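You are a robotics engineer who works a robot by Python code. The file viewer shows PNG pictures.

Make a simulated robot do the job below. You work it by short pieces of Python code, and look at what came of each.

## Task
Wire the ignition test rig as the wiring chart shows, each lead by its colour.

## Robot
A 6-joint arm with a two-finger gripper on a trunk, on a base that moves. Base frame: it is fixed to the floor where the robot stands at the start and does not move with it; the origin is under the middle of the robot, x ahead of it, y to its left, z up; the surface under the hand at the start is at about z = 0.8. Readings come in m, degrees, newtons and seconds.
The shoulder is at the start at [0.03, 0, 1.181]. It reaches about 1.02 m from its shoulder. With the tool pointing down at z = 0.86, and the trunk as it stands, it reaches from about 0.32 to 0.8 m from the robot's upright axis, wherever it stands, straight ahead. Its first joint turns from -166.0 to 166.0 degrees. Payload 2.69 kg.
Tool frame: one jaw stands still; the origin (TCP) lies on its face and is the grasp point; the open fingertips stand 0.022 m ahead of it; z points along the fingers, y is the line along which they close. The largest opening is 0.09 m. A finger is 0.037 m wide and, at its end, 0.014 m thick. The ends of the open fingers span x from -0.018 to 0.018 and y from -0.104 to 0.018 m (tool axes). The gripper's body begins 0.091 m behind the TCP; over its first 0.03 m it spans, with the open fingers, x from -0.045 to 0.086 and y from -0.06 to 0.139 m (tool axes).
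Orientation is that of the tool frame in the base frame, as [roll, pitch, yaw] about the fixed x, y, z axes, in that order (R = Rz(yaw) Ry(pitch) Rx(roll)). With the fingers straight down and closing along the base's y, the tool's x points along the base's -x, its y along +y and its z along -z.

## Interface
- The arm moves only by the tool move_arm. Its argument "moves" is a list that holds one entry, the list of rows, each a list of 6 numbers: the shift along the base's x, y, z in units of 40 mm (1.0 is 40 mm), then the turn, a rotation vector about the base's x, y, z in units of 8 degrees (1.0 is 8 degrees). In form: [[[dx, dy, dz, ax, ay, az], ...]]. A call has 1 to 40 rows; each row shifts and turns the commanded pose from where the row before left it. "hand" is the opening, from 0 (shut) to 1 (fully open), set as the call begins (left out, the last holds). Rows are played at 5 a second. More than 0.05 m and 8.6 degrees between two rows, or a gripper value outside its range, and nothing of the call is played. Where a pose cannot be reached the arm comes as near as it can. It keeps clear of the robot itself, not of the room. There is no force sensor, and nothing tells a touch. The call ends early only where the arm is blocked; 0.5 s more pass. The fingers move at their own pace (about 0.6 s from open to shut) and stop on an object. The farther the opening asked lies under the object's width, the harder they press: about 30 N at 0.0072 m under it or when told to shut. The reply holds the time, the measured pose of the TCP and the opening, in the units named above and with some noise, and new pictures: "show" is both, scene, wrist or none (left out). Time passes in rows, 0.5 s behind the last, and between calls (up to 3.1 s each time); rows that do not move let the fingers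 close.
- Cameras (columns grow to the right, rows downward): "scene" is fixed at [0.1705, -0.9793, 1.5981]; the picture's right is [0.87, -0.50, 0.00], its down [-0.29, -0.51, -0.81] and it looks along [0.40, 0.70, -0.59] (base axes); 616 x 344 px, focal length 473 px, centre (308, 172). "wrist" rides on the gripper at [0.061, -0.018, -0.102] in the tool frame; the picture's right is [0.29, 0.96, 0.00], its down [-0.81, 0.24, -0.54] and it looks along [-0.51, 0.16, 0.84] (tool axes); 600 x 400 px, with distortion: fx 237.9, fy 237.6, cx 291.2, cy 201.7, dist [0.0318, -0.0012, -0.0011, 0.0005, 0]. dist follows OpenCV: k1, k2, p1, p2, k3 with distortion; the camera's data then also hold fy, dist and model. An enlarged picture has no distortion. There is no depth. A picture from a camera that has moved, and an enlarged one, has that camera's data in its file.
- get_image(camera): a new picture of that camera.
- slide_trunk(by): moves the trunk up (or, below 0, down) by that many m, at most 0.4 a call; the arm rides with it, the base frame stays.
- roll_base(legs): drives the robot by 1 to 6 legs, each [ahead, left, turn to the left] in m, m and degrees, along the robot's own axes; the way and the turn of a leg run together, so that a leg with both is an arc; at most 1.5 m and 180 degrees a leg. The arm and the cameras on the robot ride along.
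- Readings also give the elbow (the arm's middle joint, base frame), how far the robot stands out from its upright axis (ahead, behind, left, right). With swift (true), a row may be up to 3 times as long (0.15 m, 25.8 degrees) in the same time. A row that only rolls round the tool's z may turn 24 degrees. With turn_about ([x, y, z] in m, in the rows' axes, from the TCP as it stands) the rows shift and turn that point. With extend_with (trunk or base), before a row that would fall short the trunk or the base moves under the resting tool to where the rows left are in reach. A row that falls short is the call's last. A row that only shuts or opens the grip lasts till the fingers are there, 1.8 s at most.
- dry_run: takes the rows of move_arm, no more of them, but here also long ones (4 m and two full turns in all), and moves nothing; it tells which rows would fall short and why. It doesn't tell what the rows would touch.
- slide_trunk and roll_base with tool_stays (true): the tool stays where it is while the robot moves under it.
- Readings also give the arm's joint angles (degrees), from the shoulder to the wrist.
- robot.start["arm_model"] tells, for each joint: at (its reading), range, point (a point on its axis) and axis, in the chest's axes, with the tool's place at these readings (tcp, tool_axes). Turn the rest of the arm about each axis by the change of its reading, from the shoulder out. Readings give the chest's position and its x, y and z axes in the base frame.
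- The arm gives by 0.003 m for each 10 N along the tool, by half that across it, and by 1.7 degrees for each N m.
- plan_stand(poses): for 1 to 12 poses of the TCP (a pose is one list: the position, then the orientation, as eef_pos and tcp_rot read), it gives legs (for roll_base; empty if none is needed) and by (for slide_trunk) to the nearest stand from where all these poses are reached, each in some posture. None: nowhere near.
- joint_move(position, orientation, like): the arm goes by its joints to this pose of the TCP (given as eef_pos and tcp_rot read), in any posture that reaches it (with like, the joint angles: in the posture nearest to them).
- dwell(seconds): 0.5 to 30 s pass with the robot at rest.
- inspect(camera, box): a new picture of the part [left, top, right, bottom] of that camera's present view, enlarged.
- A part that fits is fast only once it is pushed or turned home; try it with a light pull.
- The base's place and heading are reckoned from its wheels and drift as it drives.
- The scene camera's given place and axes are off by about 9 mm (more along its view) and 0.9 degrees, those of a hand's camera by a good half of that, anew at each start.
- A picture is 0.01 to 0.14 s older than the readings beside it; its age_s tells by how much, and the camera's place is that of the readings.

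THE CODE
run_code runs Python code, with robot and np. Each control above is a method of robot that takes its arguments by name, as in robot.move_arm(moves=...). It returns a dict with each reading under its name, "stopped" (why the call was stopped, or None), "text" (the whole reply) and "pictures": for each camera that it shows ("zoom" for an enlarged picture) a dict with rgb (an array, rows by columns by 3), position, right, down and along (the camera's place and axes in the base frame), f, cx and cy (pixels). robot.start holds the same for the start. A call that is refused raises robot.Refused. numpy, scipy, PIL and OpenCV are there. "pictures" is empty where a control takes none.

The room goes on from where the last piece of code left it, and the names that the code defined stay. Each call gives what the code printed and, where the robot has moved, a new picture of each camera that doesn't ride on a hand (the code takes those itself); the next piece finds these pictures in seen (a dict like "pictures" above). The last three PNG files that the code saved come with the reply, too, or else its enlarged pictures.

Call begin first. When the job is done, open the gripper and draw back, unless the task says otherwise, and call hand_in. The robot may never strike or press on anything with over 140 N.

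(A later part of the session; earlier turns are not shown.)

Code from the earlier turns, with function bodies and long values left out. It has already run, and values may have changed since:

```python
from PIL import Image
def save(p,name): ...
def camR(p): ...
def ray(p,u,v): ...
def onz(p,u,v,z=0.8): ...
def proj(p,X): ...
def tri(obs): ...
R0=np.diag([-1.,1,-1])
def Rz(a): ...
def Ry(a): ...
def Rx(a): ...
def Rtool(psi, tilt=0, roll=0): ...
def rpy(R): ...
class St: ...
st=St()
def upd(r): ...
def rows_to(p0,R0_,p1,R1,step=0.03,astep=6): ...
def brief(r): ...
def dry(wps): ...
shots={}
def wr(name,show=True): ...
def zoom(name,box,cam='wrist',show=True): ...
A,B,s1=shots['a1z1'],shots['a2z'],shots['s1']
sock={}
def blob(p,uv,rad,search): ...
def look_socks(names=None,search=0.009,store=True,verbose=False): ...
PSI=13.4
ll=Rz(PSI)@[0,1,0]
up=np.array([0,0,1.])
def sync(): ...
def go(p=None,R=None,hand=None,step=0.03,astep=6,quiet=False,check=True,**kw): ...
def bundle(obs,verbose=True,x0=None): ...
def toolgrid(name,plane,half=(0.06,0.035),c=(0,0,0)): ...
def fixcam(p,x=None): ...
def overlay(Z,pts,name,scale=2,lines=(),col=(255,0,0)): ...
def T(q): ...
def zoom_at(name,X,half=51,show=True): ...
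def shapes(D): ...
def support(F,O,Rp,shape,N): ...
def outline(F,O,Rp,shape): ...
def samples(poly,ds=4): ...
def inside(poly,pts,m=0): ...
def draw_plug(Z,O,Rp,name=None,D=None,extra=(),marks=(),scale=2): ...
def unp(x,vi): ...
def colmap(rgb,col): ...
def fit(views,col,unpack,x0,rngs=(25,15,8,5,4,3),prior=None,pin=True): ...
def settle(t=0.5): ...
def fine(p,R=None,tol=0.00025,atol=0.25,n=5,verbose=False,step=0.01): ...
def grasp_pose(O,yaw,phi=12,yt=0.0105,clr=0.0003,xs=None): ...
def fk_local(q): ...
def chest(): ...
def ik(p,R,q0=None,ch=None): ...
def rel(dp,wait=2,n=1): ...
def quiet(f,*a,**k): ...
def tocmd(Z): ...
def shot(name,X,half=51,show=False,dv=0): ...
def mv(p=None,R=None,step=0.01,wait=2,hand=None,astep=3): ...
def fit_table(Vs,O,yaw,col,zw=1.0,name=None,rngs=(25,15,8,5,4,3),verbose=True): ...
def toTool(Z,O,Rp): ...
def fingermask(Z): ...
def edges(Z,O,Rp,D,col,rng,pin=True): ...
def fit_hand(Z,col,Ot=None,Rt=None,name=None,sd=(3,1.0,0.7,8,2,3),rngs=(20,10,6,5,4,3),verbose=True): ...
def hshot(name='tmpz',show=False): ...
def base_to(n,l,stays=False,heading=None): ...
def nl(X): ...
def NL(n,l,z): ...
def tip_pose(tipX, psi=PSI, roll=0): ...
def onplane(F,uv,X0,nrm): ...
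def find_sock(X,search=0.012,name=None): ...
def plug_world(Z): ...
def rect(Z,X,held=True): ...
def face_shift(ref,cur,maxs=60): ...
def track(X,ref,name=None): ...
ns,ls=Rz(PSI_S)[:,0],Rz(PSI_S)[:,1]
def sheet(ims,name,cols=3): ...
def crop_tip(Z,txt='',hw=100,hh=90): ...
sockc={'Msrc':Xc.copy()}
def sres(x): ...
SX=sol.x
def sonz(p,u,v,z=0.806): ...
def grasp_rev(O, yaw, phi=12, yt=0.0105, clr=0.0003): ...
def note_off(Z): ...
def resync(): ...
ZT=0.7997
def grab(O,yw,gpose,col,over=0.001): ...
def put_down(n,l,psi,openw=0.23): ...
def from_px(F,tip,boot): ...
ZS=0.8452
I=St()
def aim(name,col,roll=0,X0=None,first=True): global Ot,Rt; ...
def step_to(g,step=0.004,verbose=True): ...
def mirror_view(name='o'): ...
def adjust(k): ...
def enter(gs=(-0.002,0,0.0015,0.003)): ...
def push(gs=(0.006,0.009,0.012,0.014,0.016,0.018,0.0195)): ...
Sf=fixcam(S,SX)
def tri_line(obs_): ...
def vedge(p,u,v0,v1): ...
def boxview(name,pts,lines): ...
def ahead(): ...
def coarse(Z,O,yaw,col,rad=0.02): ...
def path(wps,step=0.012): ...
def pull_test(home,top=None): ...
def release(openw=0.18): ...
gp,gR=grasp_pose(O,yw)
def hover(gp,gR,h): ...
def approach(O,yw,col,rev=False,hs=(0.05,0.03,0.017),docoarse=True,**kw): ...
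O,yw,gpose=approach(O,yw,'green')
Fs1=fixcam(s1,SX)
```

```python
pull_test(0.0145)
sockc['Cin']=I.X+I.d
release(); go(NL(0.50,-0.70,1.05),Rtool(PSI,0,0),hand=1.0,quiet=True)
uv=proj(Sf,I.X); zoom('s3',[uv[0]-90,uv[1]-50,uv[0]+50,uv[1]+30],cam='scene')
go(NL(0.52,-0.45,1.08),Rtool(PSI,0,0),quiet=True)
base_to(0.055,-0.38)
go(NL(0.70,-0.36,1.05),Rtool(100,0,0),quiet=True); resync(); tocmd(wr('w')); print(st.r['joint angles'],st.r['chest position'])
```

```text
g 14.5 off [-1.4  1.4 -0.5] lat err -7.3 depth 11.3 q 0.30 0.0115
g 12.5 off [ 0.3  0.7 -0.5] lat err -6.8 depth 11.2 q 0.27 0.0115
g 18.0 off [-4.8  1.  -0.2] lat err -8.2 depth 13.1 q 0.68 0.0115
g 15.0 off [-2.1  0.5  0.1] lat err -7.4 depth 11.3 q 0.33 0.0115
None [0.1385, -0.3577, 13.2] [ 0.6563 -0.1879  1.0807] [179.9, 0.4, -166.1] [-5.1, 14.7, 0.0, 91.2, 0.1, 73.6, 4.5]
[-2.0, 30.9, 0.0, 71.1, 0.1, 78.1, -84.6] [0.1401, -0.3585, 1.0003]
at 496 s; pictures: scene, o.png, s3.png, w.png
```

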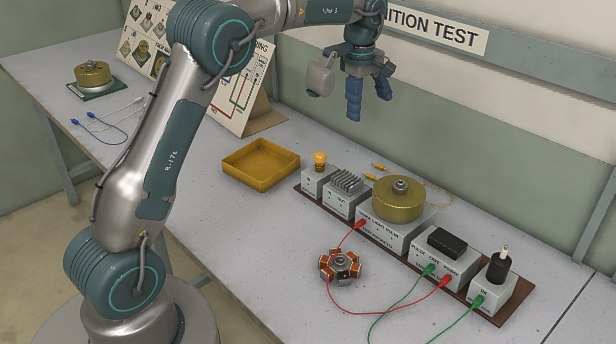

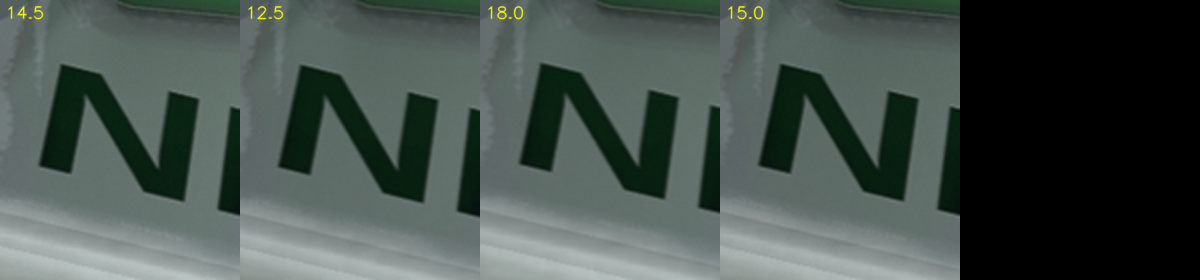

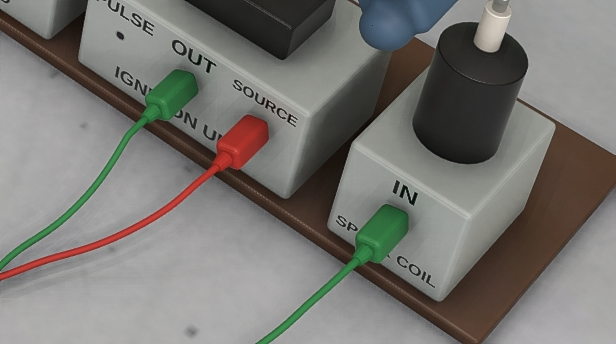

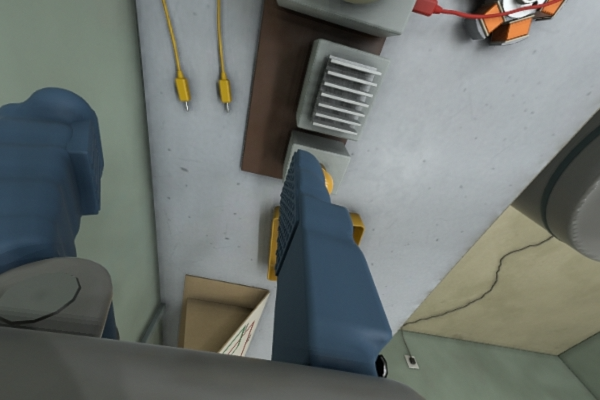

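```python
Z=tocmd(zoom('q1',[160,40,310,140])); F=fixcam(Z); W=fixcam(shots['w'])
O,yw=from_px(W,(227,111),(223,72)); print(nl(O),yw)
O,yw=fit_table(Z,O,yw,'yellow',3,'o'); print(nl(O),yw)
for uv in((241,170),(251,100),(263,10)): print('board edge',[nl(onz(W,*uv,z)) for z in(0.80,0.81)])
print('wall',nl(onz(W,147,120,0.8)))
print('heat sink',nl(tri([(W,311,123),(Sf,347,168)])[0]))
```

```text
len 47.7
[ 0.783  -0.3442  0.806 ] 113.9900956601209
fit shift [-1.82  1.72  0.02  3.64 -0.    0.    0.03] sdz 0.33 med 0.65 n 71 [ 0.8397 -0.1516  0.806 ]
[ 0.7817 -0.3421  0.806 ] 117.63124786094387
board edge [array([ 0.7517, -0.2412,  0.8   ]), array([ 0.7507, -0.2462,  0.81  ])]
board edge [array([ 0.7502, -0.3512,  0.8   ]), array([ 0.7492, -0.3532,  0.81  ])]
board edge [array([ 0.7495, -0.4504,  0.8   ]), array([ 0.7485, -0.4497,  0.81  ])]
wall [ 0.8921 -0.2896  0.8   ]
heat sink [ 0.6753 -0.3639  0.8957]
at 496 s; pictures: q1.png, o.png
```

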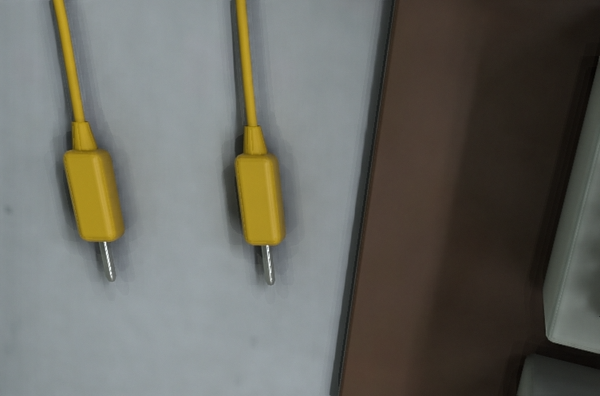

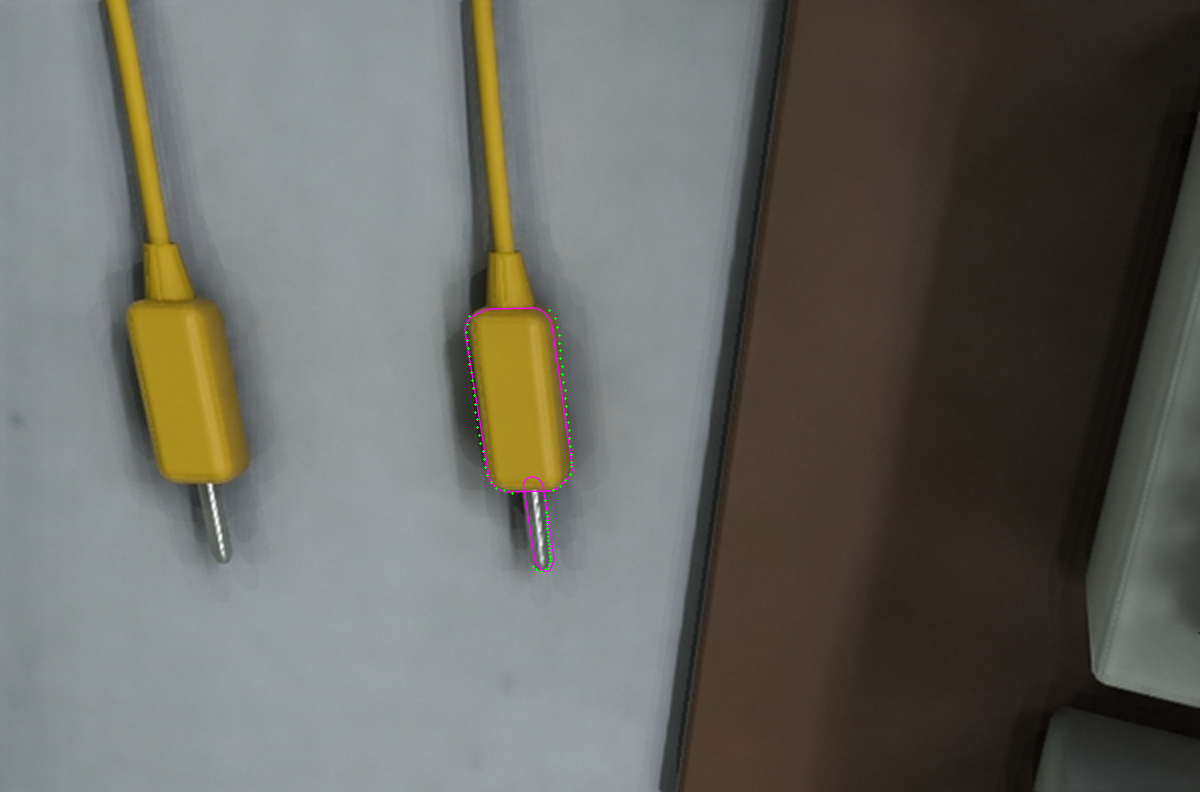

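```python
kw=dict(phi=9,yt=0.0097)
gp,gR=grasp_pose(O,yw,**kw); print(ik(gp,gR))
go(NL(0.74,-0.36,0.97),Rtool(yw,0,3),hand=0.21,quiet=True); print(ahead())
go(NL(0.765,-0.366,0.90),Rtool(yw,0,5),step=0.015,quiet=True); print(ahead())
go(hover(gp,gR,0.04),gR,step=0.01,quiet=True); print(ahead())
O,yw,gpose=approach(O,yw,'yellow',hs=(0.028,0.017),**kw); print(ahead(),nl(O),yw); wr('w')
```

```text
(array([  -2.,   62.,    0.,   50.,   -2.,   77., -102.]), np.float64(0.0))
0.813
0.842
0.871
coarse 1.0 0 [ 1.8 -0.1  0. ]
fit shift [-0.27  1.    0.05 -2.66 -0.    0.    0.07] sdz 0.33 med 0.16 n 72 [ 0.8412 -0.1508  0.8061]
fit shift [ 0.28 -0.38  0.01  2.53  0.   -0.    0.02] sdz 0.32 med 0.91 n 68 [ 0.8414 -0.1511  0.806 ]
fit shift [-0.28  0.17  0.06 -0.17 -0.    0.    0.08] sdz 0.32 med 1.03 n 110 [ 0.841  -0.1508  0.8059]
off [0.  0.7 0.3]
0.87 [ 0.7831 -0.3416  0.8059] 117.33518235934434
at 502 s; pictures: scene, o.png, w.png
```

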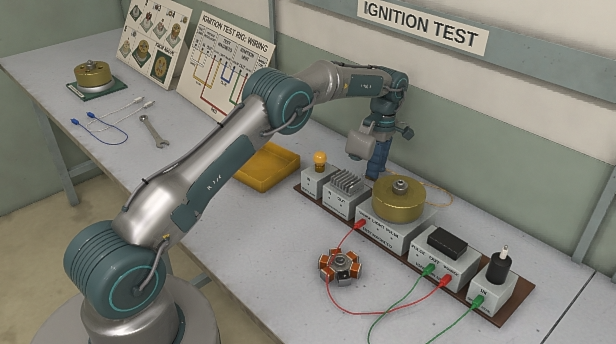

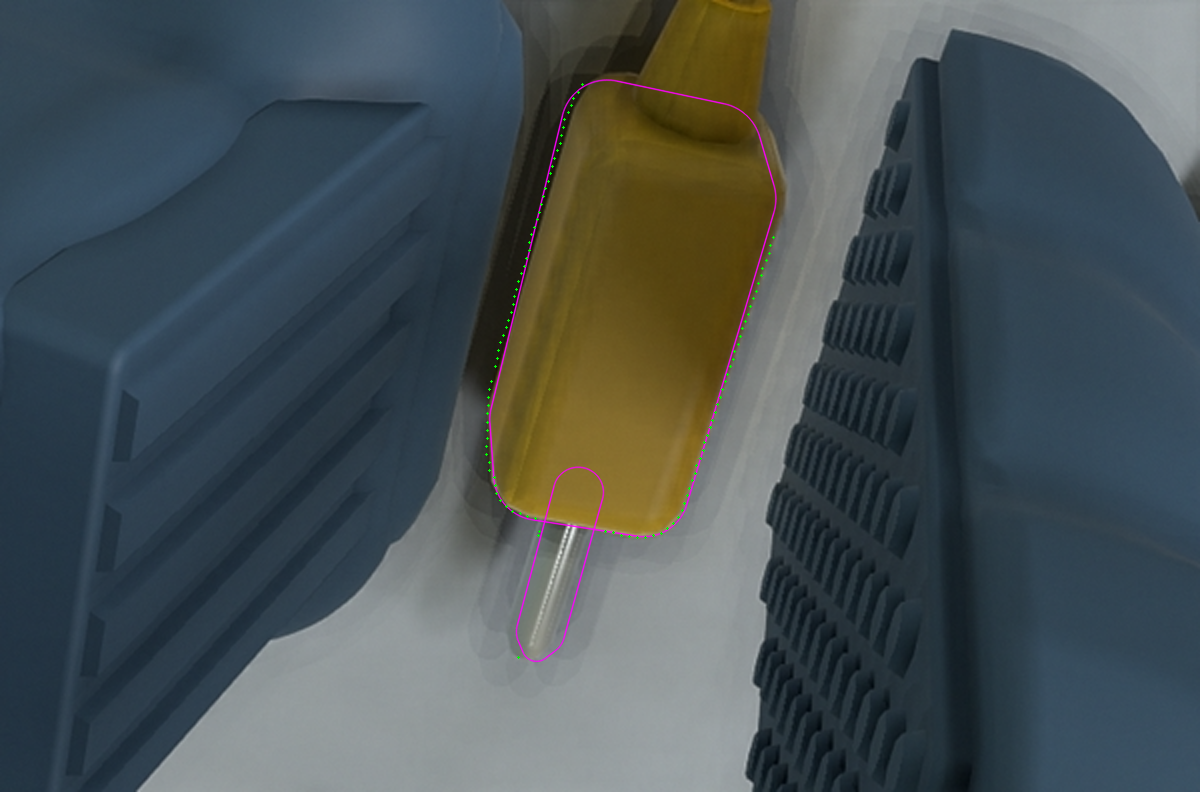

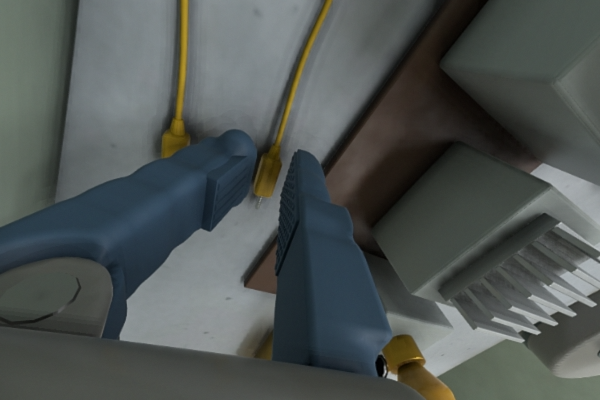

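```python
grab(O,yw-1,gpose,'yellow'); assert 0.010<st.w<0.0135
R9=R0.T@Rx(-9); Ot,Rt=fit_hand(hshot(),'yellow',np.array([-0.025,-0.0075,0.014]),R9,name='o2')
go(NL(0.775,-0.36,0.89),Rtool(103,0,0),step=0.015,quiet=True); print(ahead())
go(NL(0.775,-0.35,1.0),step=0.02,quiet=True); print(ahead(),st.r['joint angles'])
for by in(0.15,0.08,0.06,0.06):
    r=upd(robot.slide_trunk(by=by)); sync(); print(nl(st.p),st.w,ahead())
settle(2); zoom('s4',[300,40,500,230],cam='scene'); tocmd(wr('w')); print(st.r['trunk travel left (down, up)'])
```

```text
fit shift [ 1.02 -1.12  0.24 -0.03  0.   -0.    0.35] sdz 0.3 med 0.54 n 119 [ 0.842  -0.1519  0.8064]
down err [0.4 1.6 0.8] apparent shift [-1.5 -0.4  0.6] tool [-23.   -9.   12.9]
grip 0.0116 0.0111
in hand O [-24.23  -7.57  13.93] tip [-38.12  -7.83  13.74] rot [ 3.3 -0.6 -1.2] sd [0.37 0.07 0.5  0.91 0.68 0.26] med 0.32 151
0.838
0.837 [-2.7, 45.2, 0.0, 53.5, 0.0, 81.3, -87.2]
[ 0.7754 -0.3486  1.1488] 0.0112 0.838
[ 0.7761 -0.3492  1.2285] 0.0112 0.838
[ 0.7756 -0.3495  1.2901] 0.0112 0.838
[ 0.7761 -0.3489  1.3488] 0.0112 0.838
[-0.42, 0.12]
at 520 s; pictures: scene, o2.png, s4.png, w.png
```

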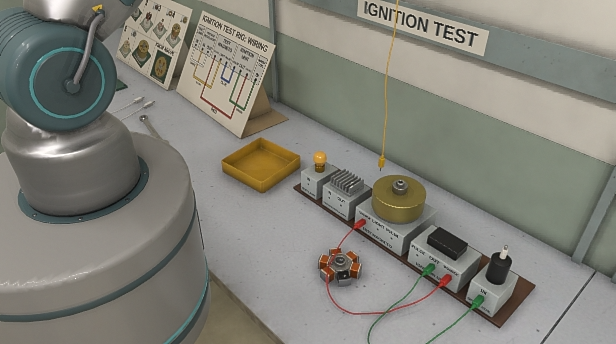

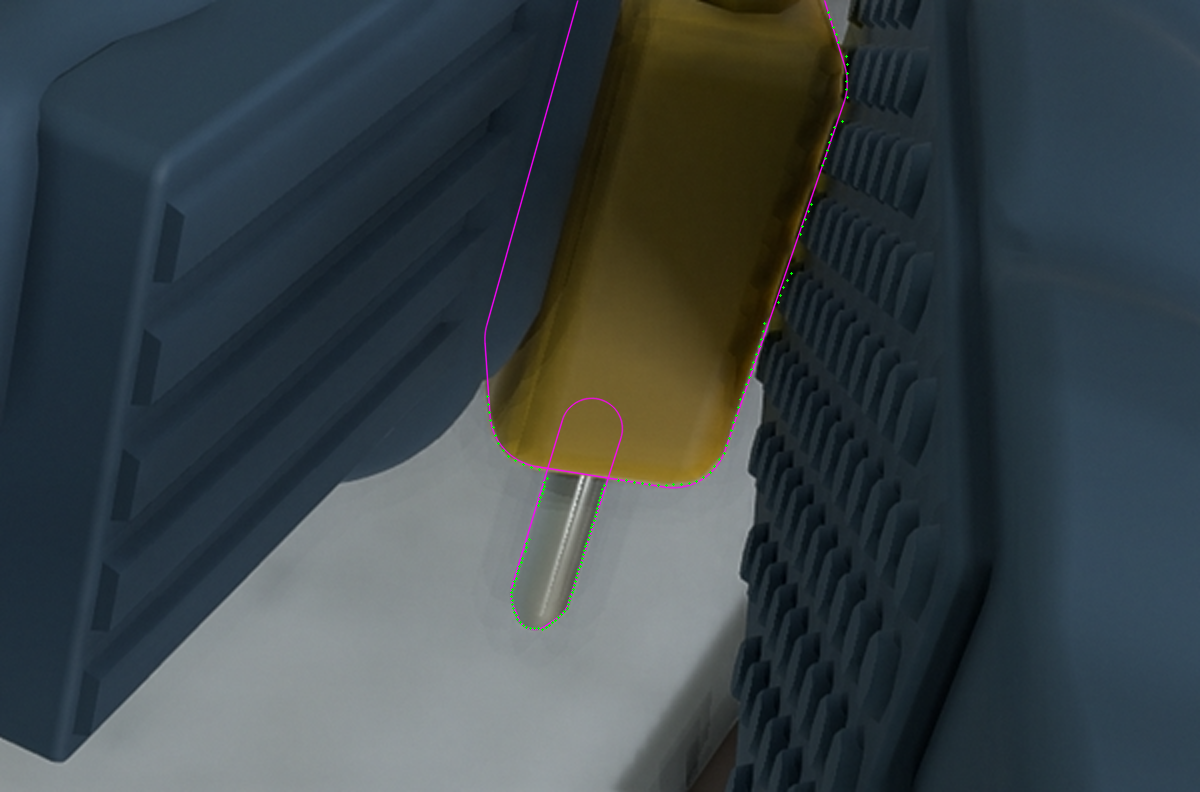

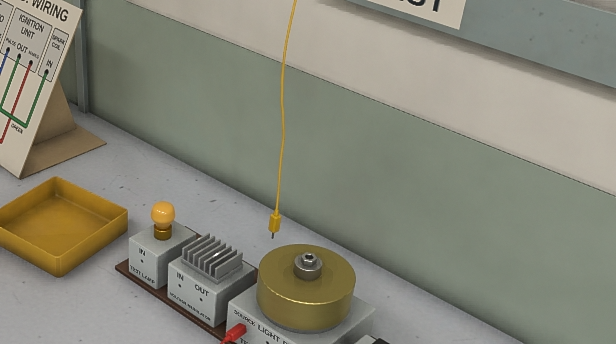

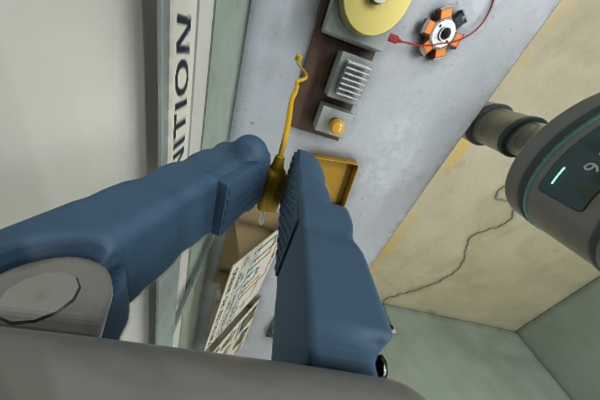

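```python
X,e=tri([(fixcam(shots['s4'],SX),273,238),(fixcam(shots['w']),299,57)]); print(nl(X),e,nl(X-st.cp))
r=upd(robot.slide_trunk(by=0.10)); sync()
go(NL(0.60,-0.345,1.45),step=0.010,quiet=True)
go(NL(0.57,-0.345,1.44),Rtool(PSI,0,0),step=0.010,astep=4,quiet=True)
base_to(-0.04,-0.43); print(nl(st.p))
r=upd(robot.slide_trunk(by=-0.07)); sync()
r=upd(robot.slide_trunk(by=-0.12,tool_stays=True)); sync()
go(NL(0.52,-0.33,1.31),Rtool(PSI,0,0),step=0.01,quiet=True); settle(4); print(st.w,st.r['joint angles'],st.r['chest position']); tocmd(wr('w'))
```

```text
[ 0.7661 -0.4026  0.8586] [array([-0.9101, -0.1274]), array([-0.1998, -0.7361])] [-0.01   -0.0537 -0.4902]
None [0.061, -0.4297, 13.3] [ 0.5567 -0.2725  1.4431] [-179.7, -0.2, -166.8] [-4.5, 15.0, 0.0, 104.6, -0.3, 60.6, 4.8]
[ 0.4784 -0.3941  1.4431]
0.0112 [-10.9, 19.2, 0.0, 89.6, -0.1, 71.2, 11.0] [0.0629, -0.4273, 1.2615]
at 547 s; pictures: scene, w.png
```

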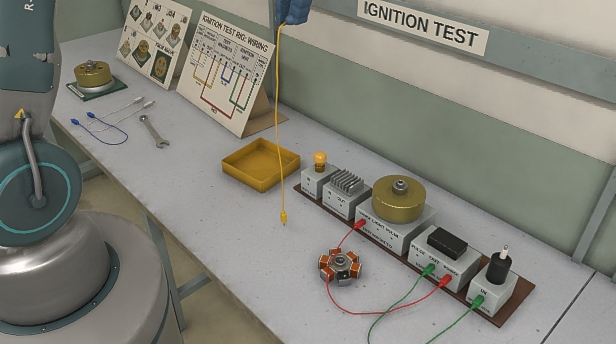

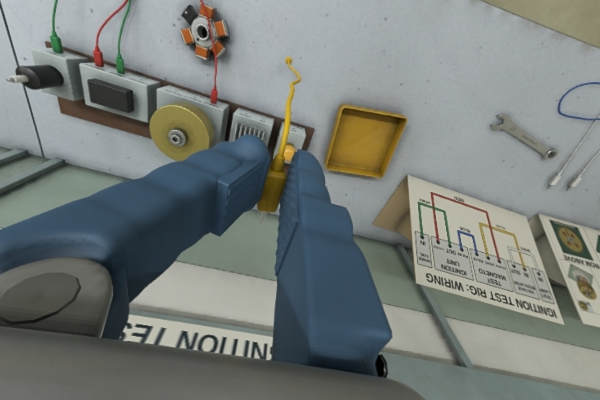

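```python
path([(0.52,-0.33,1.288),(0.48,-0.36,1.245),(0.45,-0.40,1.175),(0.44,-0.45,1.10),(0.46,-0.51,1.02),(0.50,-0.527,0.94)])
r=upd(robot.slide_trunk(by=-0.25,tool_stays=True)); sync(); print(st.w,st.r['joint angles'])
resync(); tocmd(wr('w'))
Ot,Rt=fit_hand(hshot(),'yellow',np.array([-0.0243,-0.0075,0.014]),R9,name='o2')
```

```text
0.0112 [10.7, 22.8, 0.0, 103.8, -0.1, 53.3, -10.5]
in hand O [-23.99  -7.57  13.64] tip [-37.88  -7.61  13.37] rot [ 2.5 -1.1 -0.4] sd [0.43 0.07 0.58 1.51 0.63 0.25] med 0.25 149
at 564 s; pictures: scene, w.png, o2.png
```

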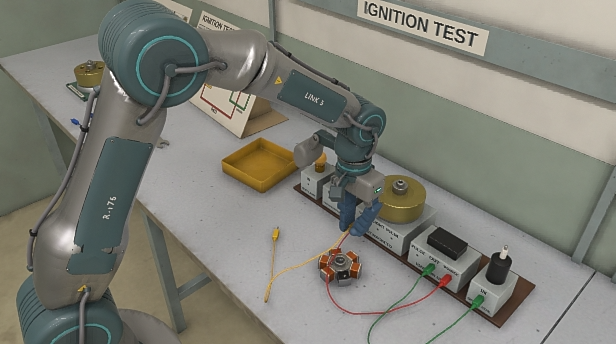

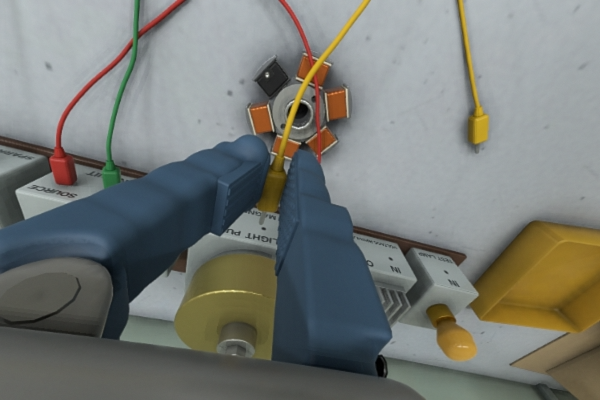

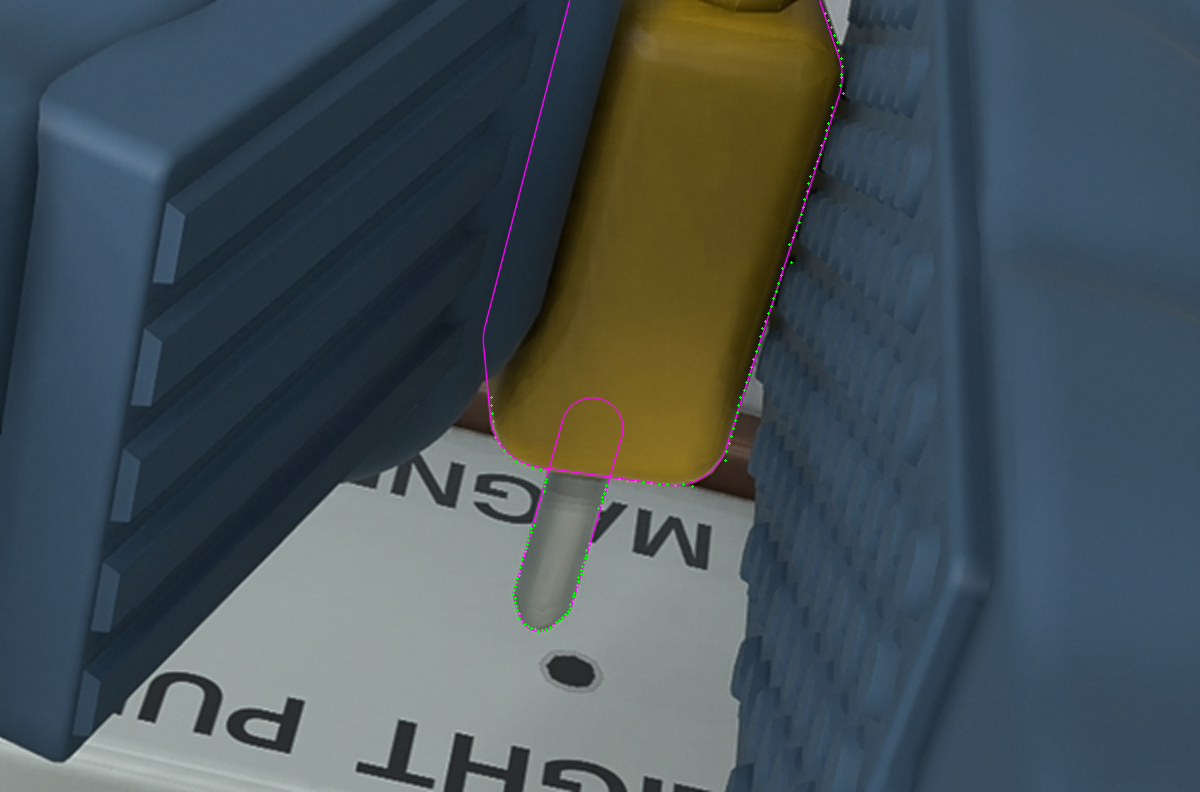

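```python
Z,uv=find_sock(sock['Mlight'],0.015); X0=onz(fixcam(Z),*uv,ZS); print(nl(X0),nl(X0-sock['Mlight']))
ODO=X0-sock['Mlight']; ODO[2]=0
aim('Mlight','yellow',roll=4)
uv=proj(Sf,I.X); zoom('s3',[uv[0]-60,uv[1]-26,uv[0]+44,uv[1]+32],cam='scene')
```

```text
[ 0.6046 -0.5263  0.8452] [ 0.0008  0.0006 -0.0003]
Mlight [ 0.6039 -0.5264  0.8459] [ 1.3  0.3 -0.7]
Mlight [ 0.6045 -0.5266  0.8456] [ 0.2  0.1 -0.4]
Mlight [ 0.6048 -0.5261  0.8456] [ 0.3 -0.  -0.4]
g -8.0 off [ 0.2 -0.6 -0.3] lat err 0.0 depth -8.2 q 0.99 0.0112
g -5.0 off [-0.2 -0.7  0.5] lat err -0.3 depth -4.5 q 0.99 0.0112
g -4.5 off [ 0.5  0.5 -0.9] lat err -0.6 depth -5.3 q 0.99 0.0112
at 571 s; pictures: scene, o1.png, o.png, s3.png
```

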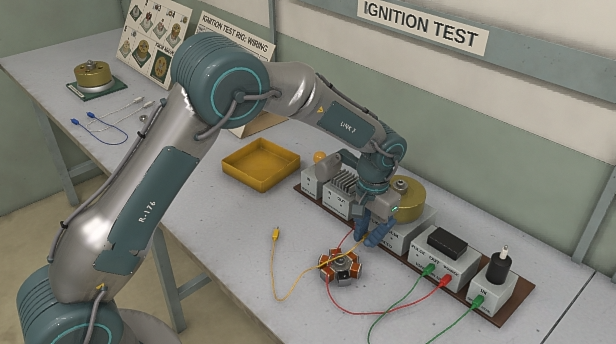

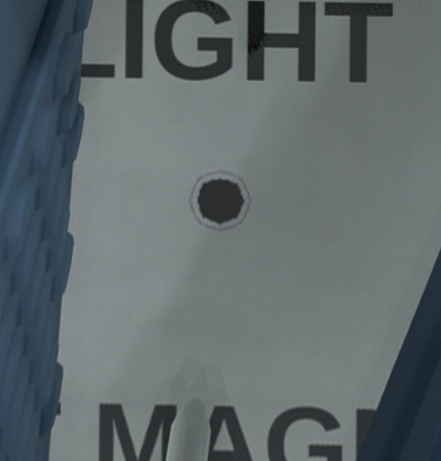

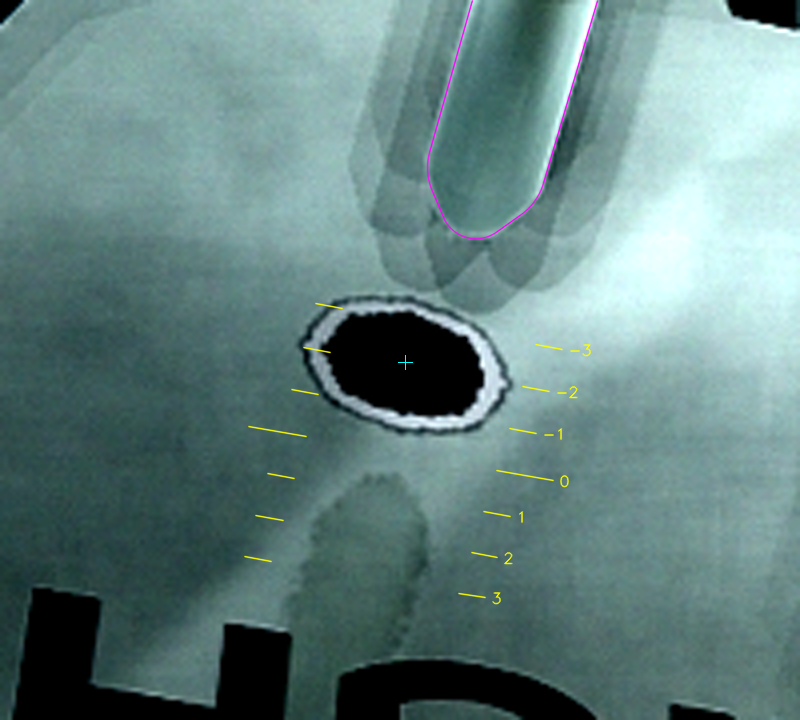

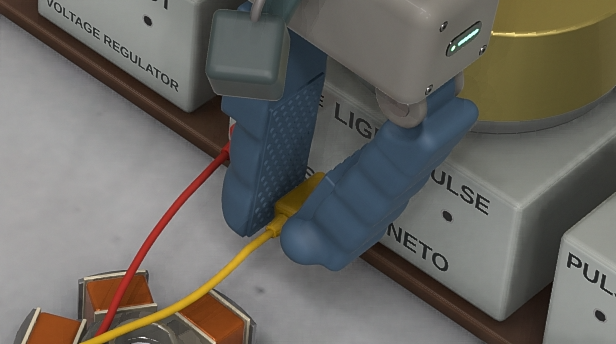

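```python
I.d=I.d+0.0002*up-0.0005*ls
def push(gs=(0.006,0.009,0.012,0.014,0.016,0.018,0.019)):
    ims=[]
    for g in gs:
        Z=step_to(g,step=0.002); ims.append(crop_tip(Z,'%.1f'%(g*1e3),70,70))
        if I.lag>0.0075 or (g<0.010 and g-I.depth>0.0035): print('lag limit'); break
    sheet(ims,'o',4)
enter(); Image.open('o.png').save('o1.png')
assert I.depth>0.0018
push()
```

```text
g -2.0 off [-0.5 -0.1 -1.1] lat err -0.2 depth -2.6 q 0.99 0.0112
g 0.0 off [-0.3 -0.8 -1.9] lat err 0.5 depth -0.8 q 0.97 0.0112
g 1.5 off [ 0.3 -0.7  0. ] lat err 0.2 depth 1.4 q 0.96 0.0112
g 3.0 off [-1.3 -0.6 -0.4] lat err 0.4 depth 1.8 q 0.93 0.0112
g 6.0 off [-1.3  0.1 -1.3] lat err 0.1 depth 4.8 q 0.85 0.0112
g 9.0 off [-1.4  0.6  0.1] lat err 0.1 depth 7.6 q 0.84 0.0112
g 12.0 off [-3.1  0.4  0. ] lat err 0.0 depth 9.5 q 0.85 0.0112
g 14.0 off [-3.8  0.7 -0.4] lat err -0.1 depth 10.6 q 0.82 0.0112
g 16.0 off [-2.1 -0.2 -0.9] lat err -0.1 depth 13.5 q 0.79 0.0112
g 18.0 off [-3.7  0.1  0. ] lat err -0.3 depth 14.5 q 0.62 0.0112
g 19.0 off [-4.6  0.1  0.1] lat err -7.1 depth 24.0 q 0.51 0.0112
at 579 s; pictures: scene, o1.png, o.png
```

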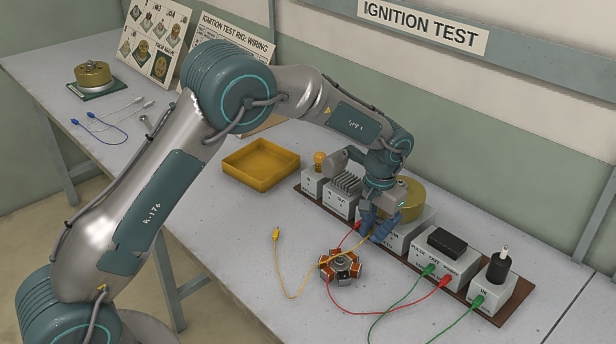

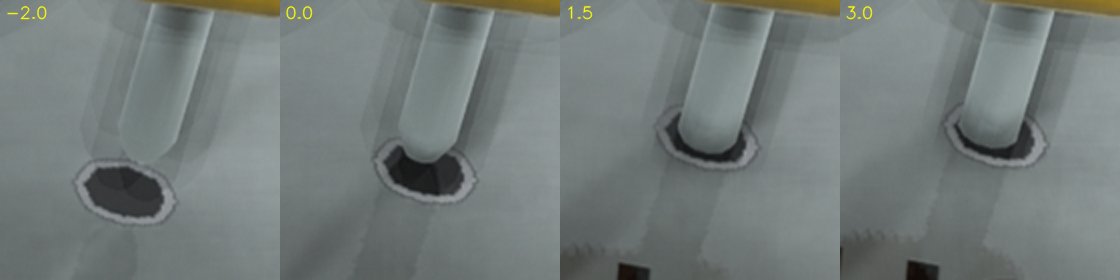

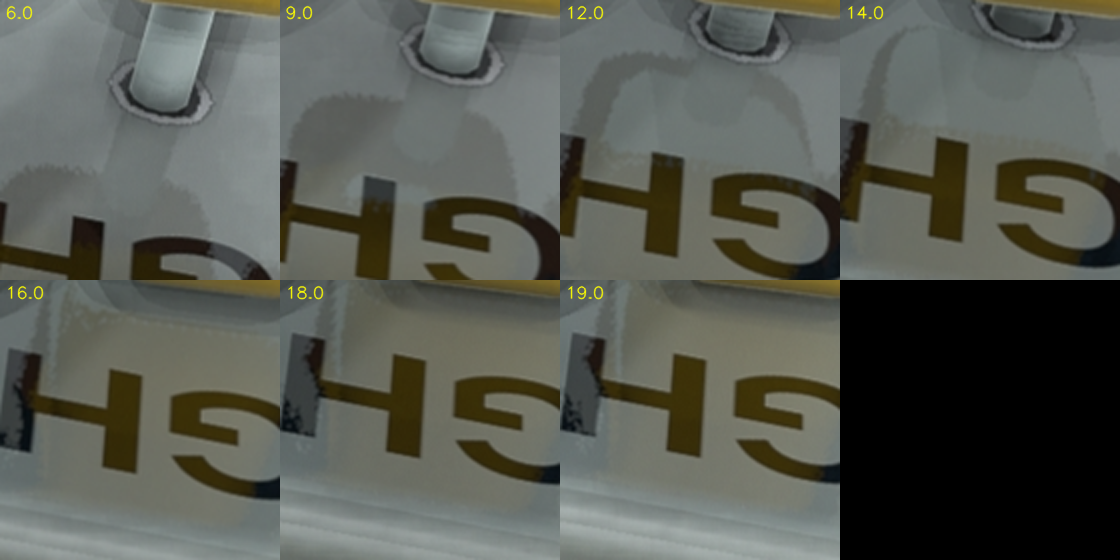

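```python
pull_test(0.0145)
sockc['Mlight']=I.X+I.d
release(); go(NL(0.46,-0.36,0.94),Rtool(PSI+25,0,0),hand=0.23,quiet=True); resync(); tocmd(wr('w'))
uv=proj(Sf,I.X); zoom('s3',[uv[0]-60,uv[1]-26,uv[0]+44,uv[1]+32],cam='scene')
```

```text
g 14.5 off [-0.4  0.8 -0.6] lat err 0.1 depth 14.0 q 0.88 0.0112
g 12.5 off [ 1.9  0.3 -0.3] lat err 0.4 depth 13.6 q 0.81 0.0112
g 18.0 off [-4.   0.6 -0.3] lat err -0.2 depth 14.4 q 0.60 0.0112
g 15.0 off [-0.1  1.  -0.3] lat err 0.1 depth 14.2 q 0.86 0.0112
at 590 s; pictures: scene, o.png, w.png, s3.png
```

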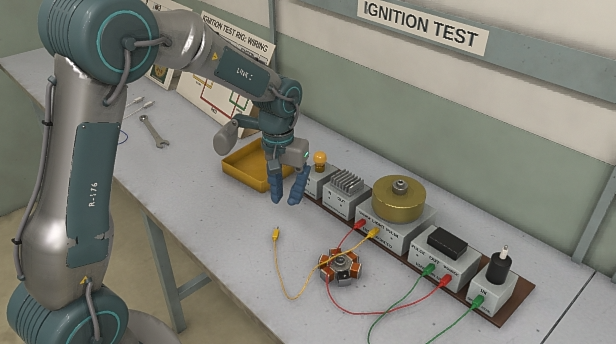

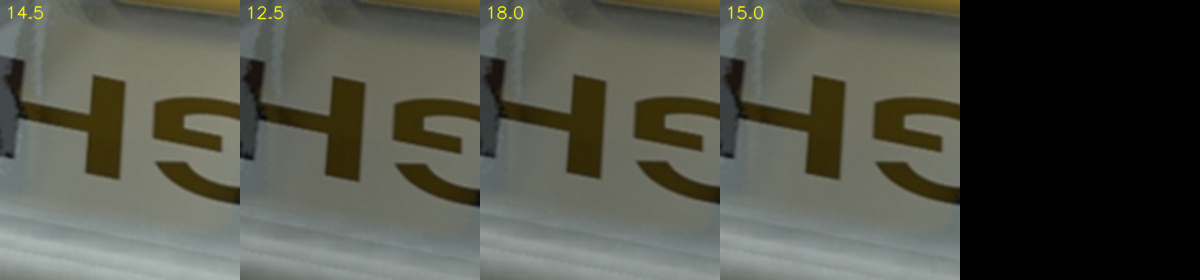

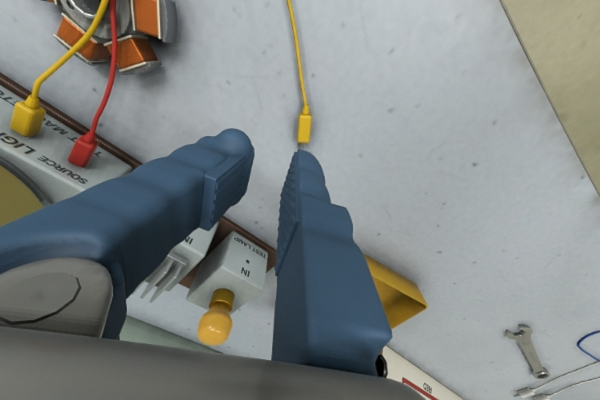

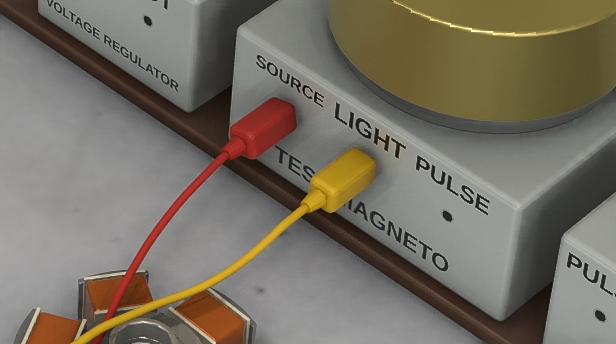

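```python
O,yw=from_px(fixcam(shots['w']),(301,152),(306,106)); print(nl(O),yw)
gp,gR=grasp_pose(O,yw); print(ik(gp,gR)); go(hover(gp,gR,0.07),gR,quiet=True)
O,yw,gpose=approach(O,yw,'yellow')
```

```text
len 46.3
[ 0.462  -0.3382  0.806 ] 50.55382674712109
(array([ -5.,  31.,   0., 115.,  15.,  42., -44.]), np.float64(0.0))
coarse 0.98 0 [0.9 1.3 0. ]
fit shift [0.11 0.19 0.04 0.79 0.   0.   0.05] sdz 0.33 med 0.25 n 103 [ 0.5288 -0.2204  0.8061]
fit shift [ 0.47 -0.45  0.15  0.61  0.   -0.    0.22] sdz 0.32 med 0.35 n 118 [ 0.5293 -0.2209  0.8066]
fit shift [ 0.72 -0.66  0.19 -0.38  0.   -0.    0.27] sdz 0.31 med 0.24 n 123 [ 0.5301 -0.2212  0.8064]
fit shift [-0.61 -0.76  0.15 -0.17 -0.   -0.    0.21] sdz 0.31 med 0.23 n 128 [ 0.5296 -0.2217  0.8063]
off [-0.6  0.4  0.1]
at 595 s; pictures: scene, o.png
```

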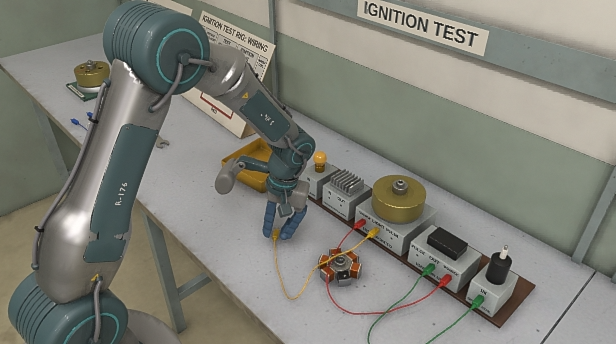

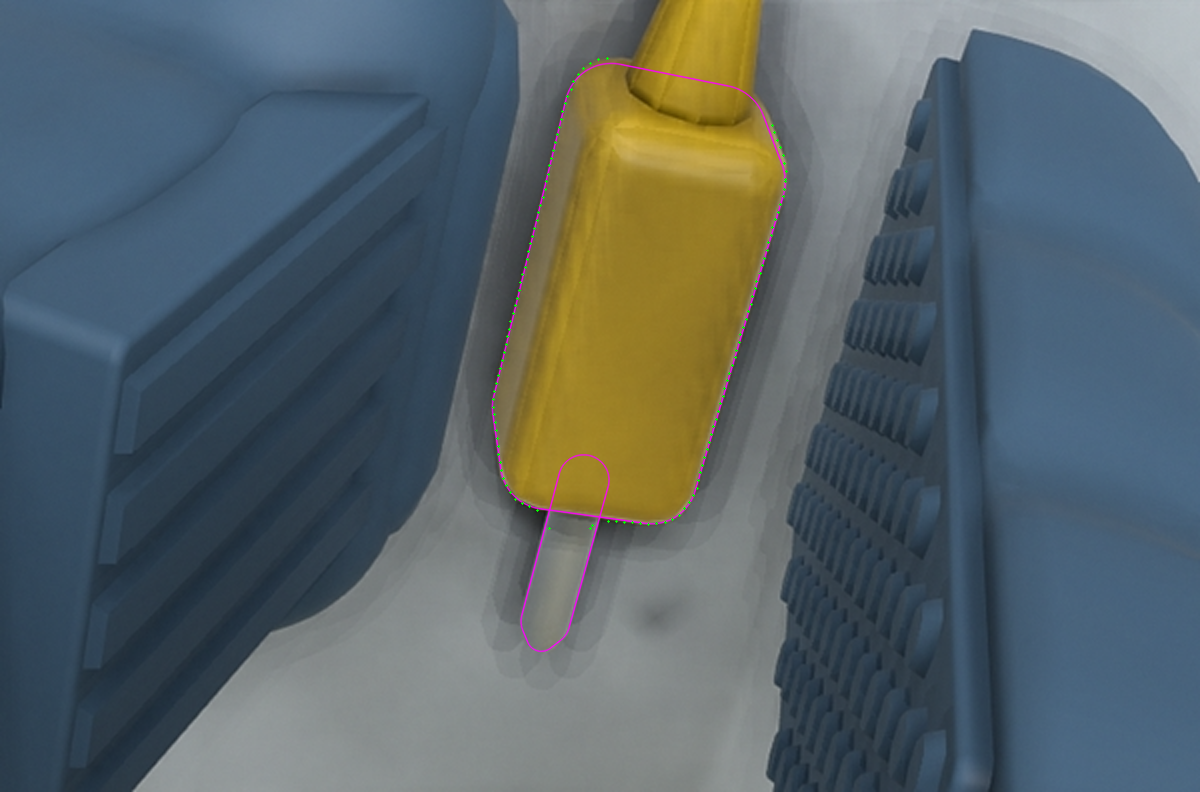

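```python
grab(O,yw,gpose,'yellow'); assert 0.010<st.w<0.0135
Ot,Rt=fit_hand(hshot(),'yellow',name='o2')
go(st.cp+[0,0,0.05],quiet=True,step=0.02)
aim('Vin','yellow')
```

```text
fit shift [-0.15 -0.31  0.1   0.58 -0.   -0.    0.14] sdz 0.29 med 0.76 n 135 [ 0.5295 -0.222   0.8065]
down err [0.4 0.6 1.8] apparent shift [-0.3 -0.1  0.2] tool [-24.1  -8.9  12.7]
grip 0.0115 0.0115
in hand O [-24.71  -7.77  13.31] tip [-38.61  -7.82  13.17] rot [ 1.2 -0.5 -0.3] sd [0.51 0.09 0.59 1.37 1.21 0.53] med 0.66 96
Vin [ 0.6053 -0.3705  0.845 ] [0.7 0.2 0.2]
Vin [ 0.6053 -0.3708  0.845 ] [ 1.  -0.2  0.2]
Vin [ 0.606  -0.3704  0.8448] [ 1.1 -0.7  0.4]
g -8.0 off [ 0.9 -1.2 -0.1] lat err -0.3 depth -8.9 q 0.99 0.0115
g -5.0 off [-0.5 -0.6  0.4] lat err -0.4 depth -5.6 q 0.96 0.0115
g -4.5 off [ 0.1 -2.  -0.2] lat err 0.8 depth -4.9 q 0.99 0.0115
at 610 s; pictures: scene, o2.png, o1.png, o.png
```

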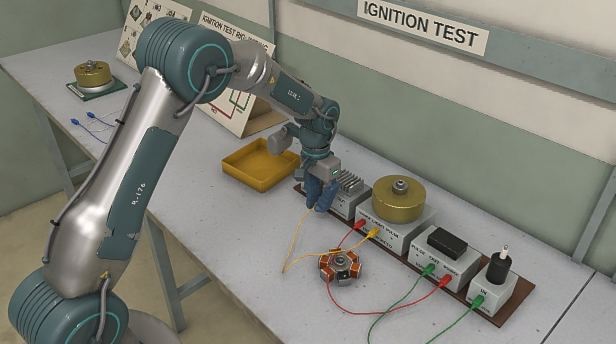

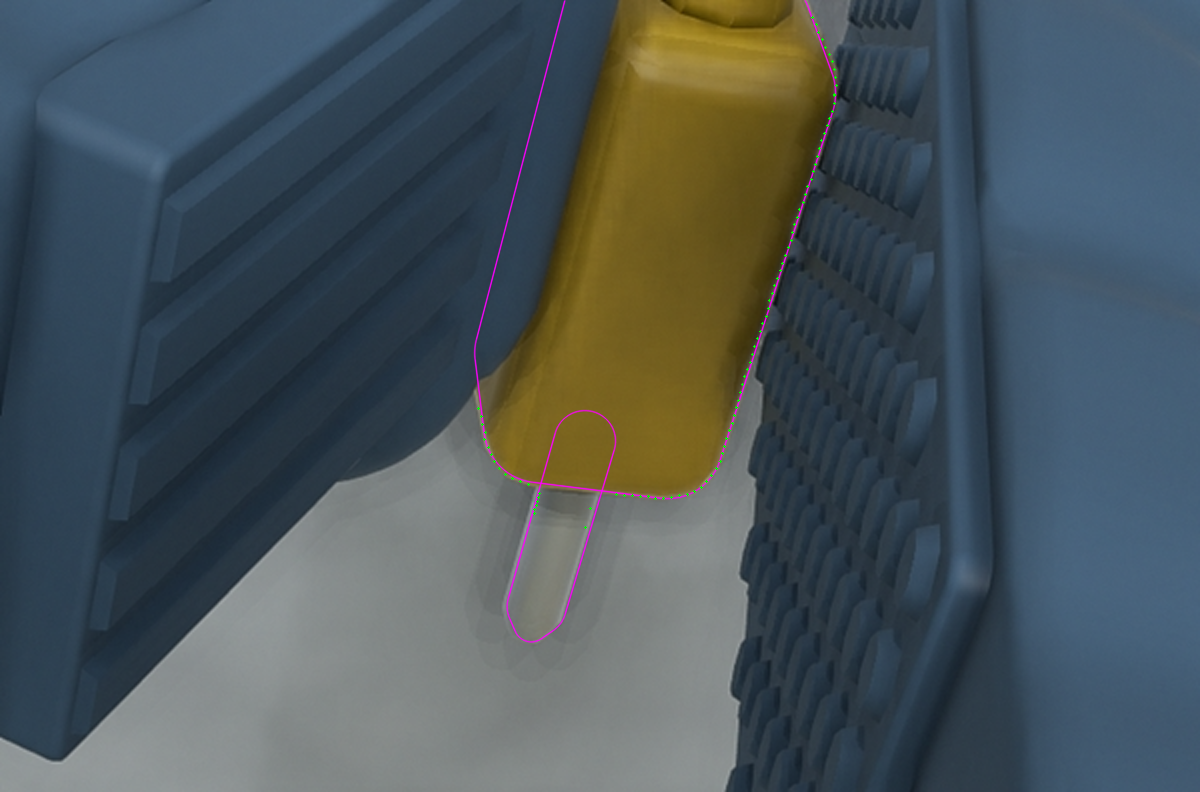

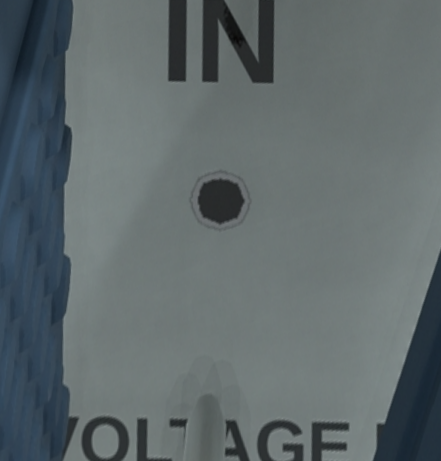

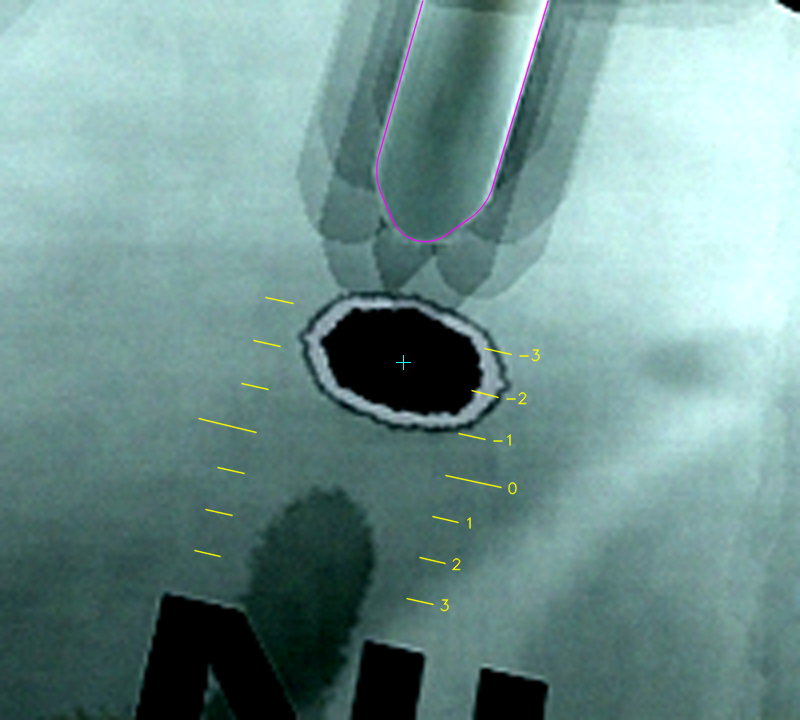

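```python
adjust(0.35); I.d=I.d+0.0006*ls
enter(); Image.open('o.png').save('o1.png')
assert I.depth>0.0015
push()
```

```text
g -2.0 off [ 0.4 -0.8  1. ] lat err -0.3 depth -1.4 q 0.97 0.0115
g 0.0 off [ 0.6 -1.4  1. ] lat err 0.1 depth 0.3 q 0.94 0.0115
g 1.5 off [ 1.  -0.5  0.2] lat err -0.4 depth 1.5 q 0.86 0.0115
g 3.0 off [ 0.9 -0.9 -0.7] lat err -0.0 depth 2.7 q 0.74 0.0115
g 6.0 off [-0.3 -1.6 -1.1] lat err -0.2 depth 4.8 q 0.48 0.0115
g 9.0 off [ 0.1 -0.8  0. ] lat err -0.0 depth 8.0 q 0.71 0.0115
g 12.0 off [-2.8 -0.7 -0.2] lat err 2.8 depth 10.1 q 0.26 0.0115
g 14.0 off [-3.2 -0.7 -0. ] lat err -0.5 depth 10.6 q 0.27 0.0115
g 16.0 off [-1.2 -0.9 -0.8] lat err -8.0 depth 12.2 q 0.36 0.0115
g 18.0 off [-3.2 -1.8  0.2] lat err -8.3 depth 13.4 q 0.81 0.0115
g 19.0 off [-4.2 -1.7  0.3] lat err -8.0 depth 25.0 q 0.81 0.0115
at 618 s; pictures: scene, o1.png, o.png
```

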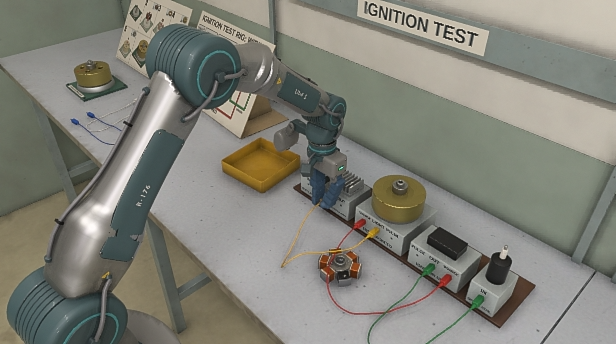

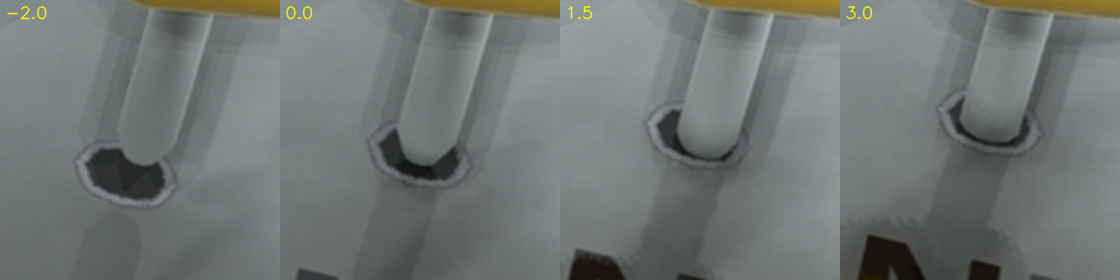

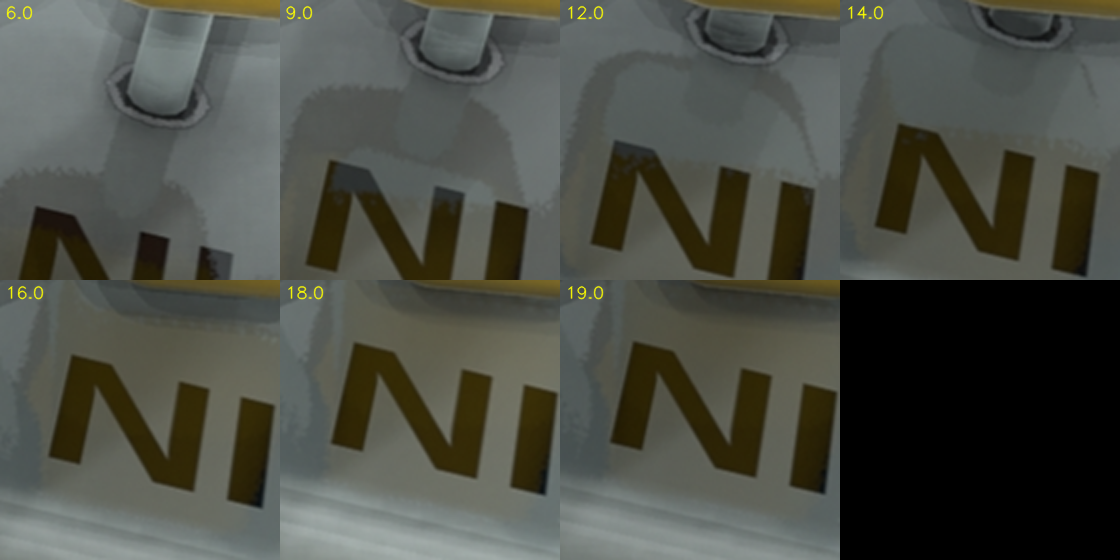

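```python
pull_test(0.0145)
sockc['Vin']=I.X+I.d
release(); go(NL(0.47,-0.30,1.05),Rtool(PSI+20,0,0),hand=1.0,quiet=True)
uv=proj(Sf,I.X); zoom('s3',[uv[0]-50,uv[1]-36,uv[0]+70,uv[1]+40],cam='scene')
go(NL(0.36,-0.05,1.10),Rtool(120,10,0),quiet=True); resync(); tocmd(wr('w'))
```

```text
g 14.5 off [ 0.6 -0.8 -0.9] lat err -7.5 depth 12.0 q 0.28 0.0115
g 12.5 off [ 2.9 -1.   0. ] lat err -7.1 depth 11.7 q 0.22 0.0115
g 18.0 off [-2.9 -0.9 -0.2] lat err -8.3 depth 13.3 q 0.81 0.0115
g 15.0 off [ 0.3 -0.9 -0.5] lat err -7.7 depth 12.0 q 0.32 0.0115
at 634 s; pictures: scene, o.png, s3.png, w.png
```

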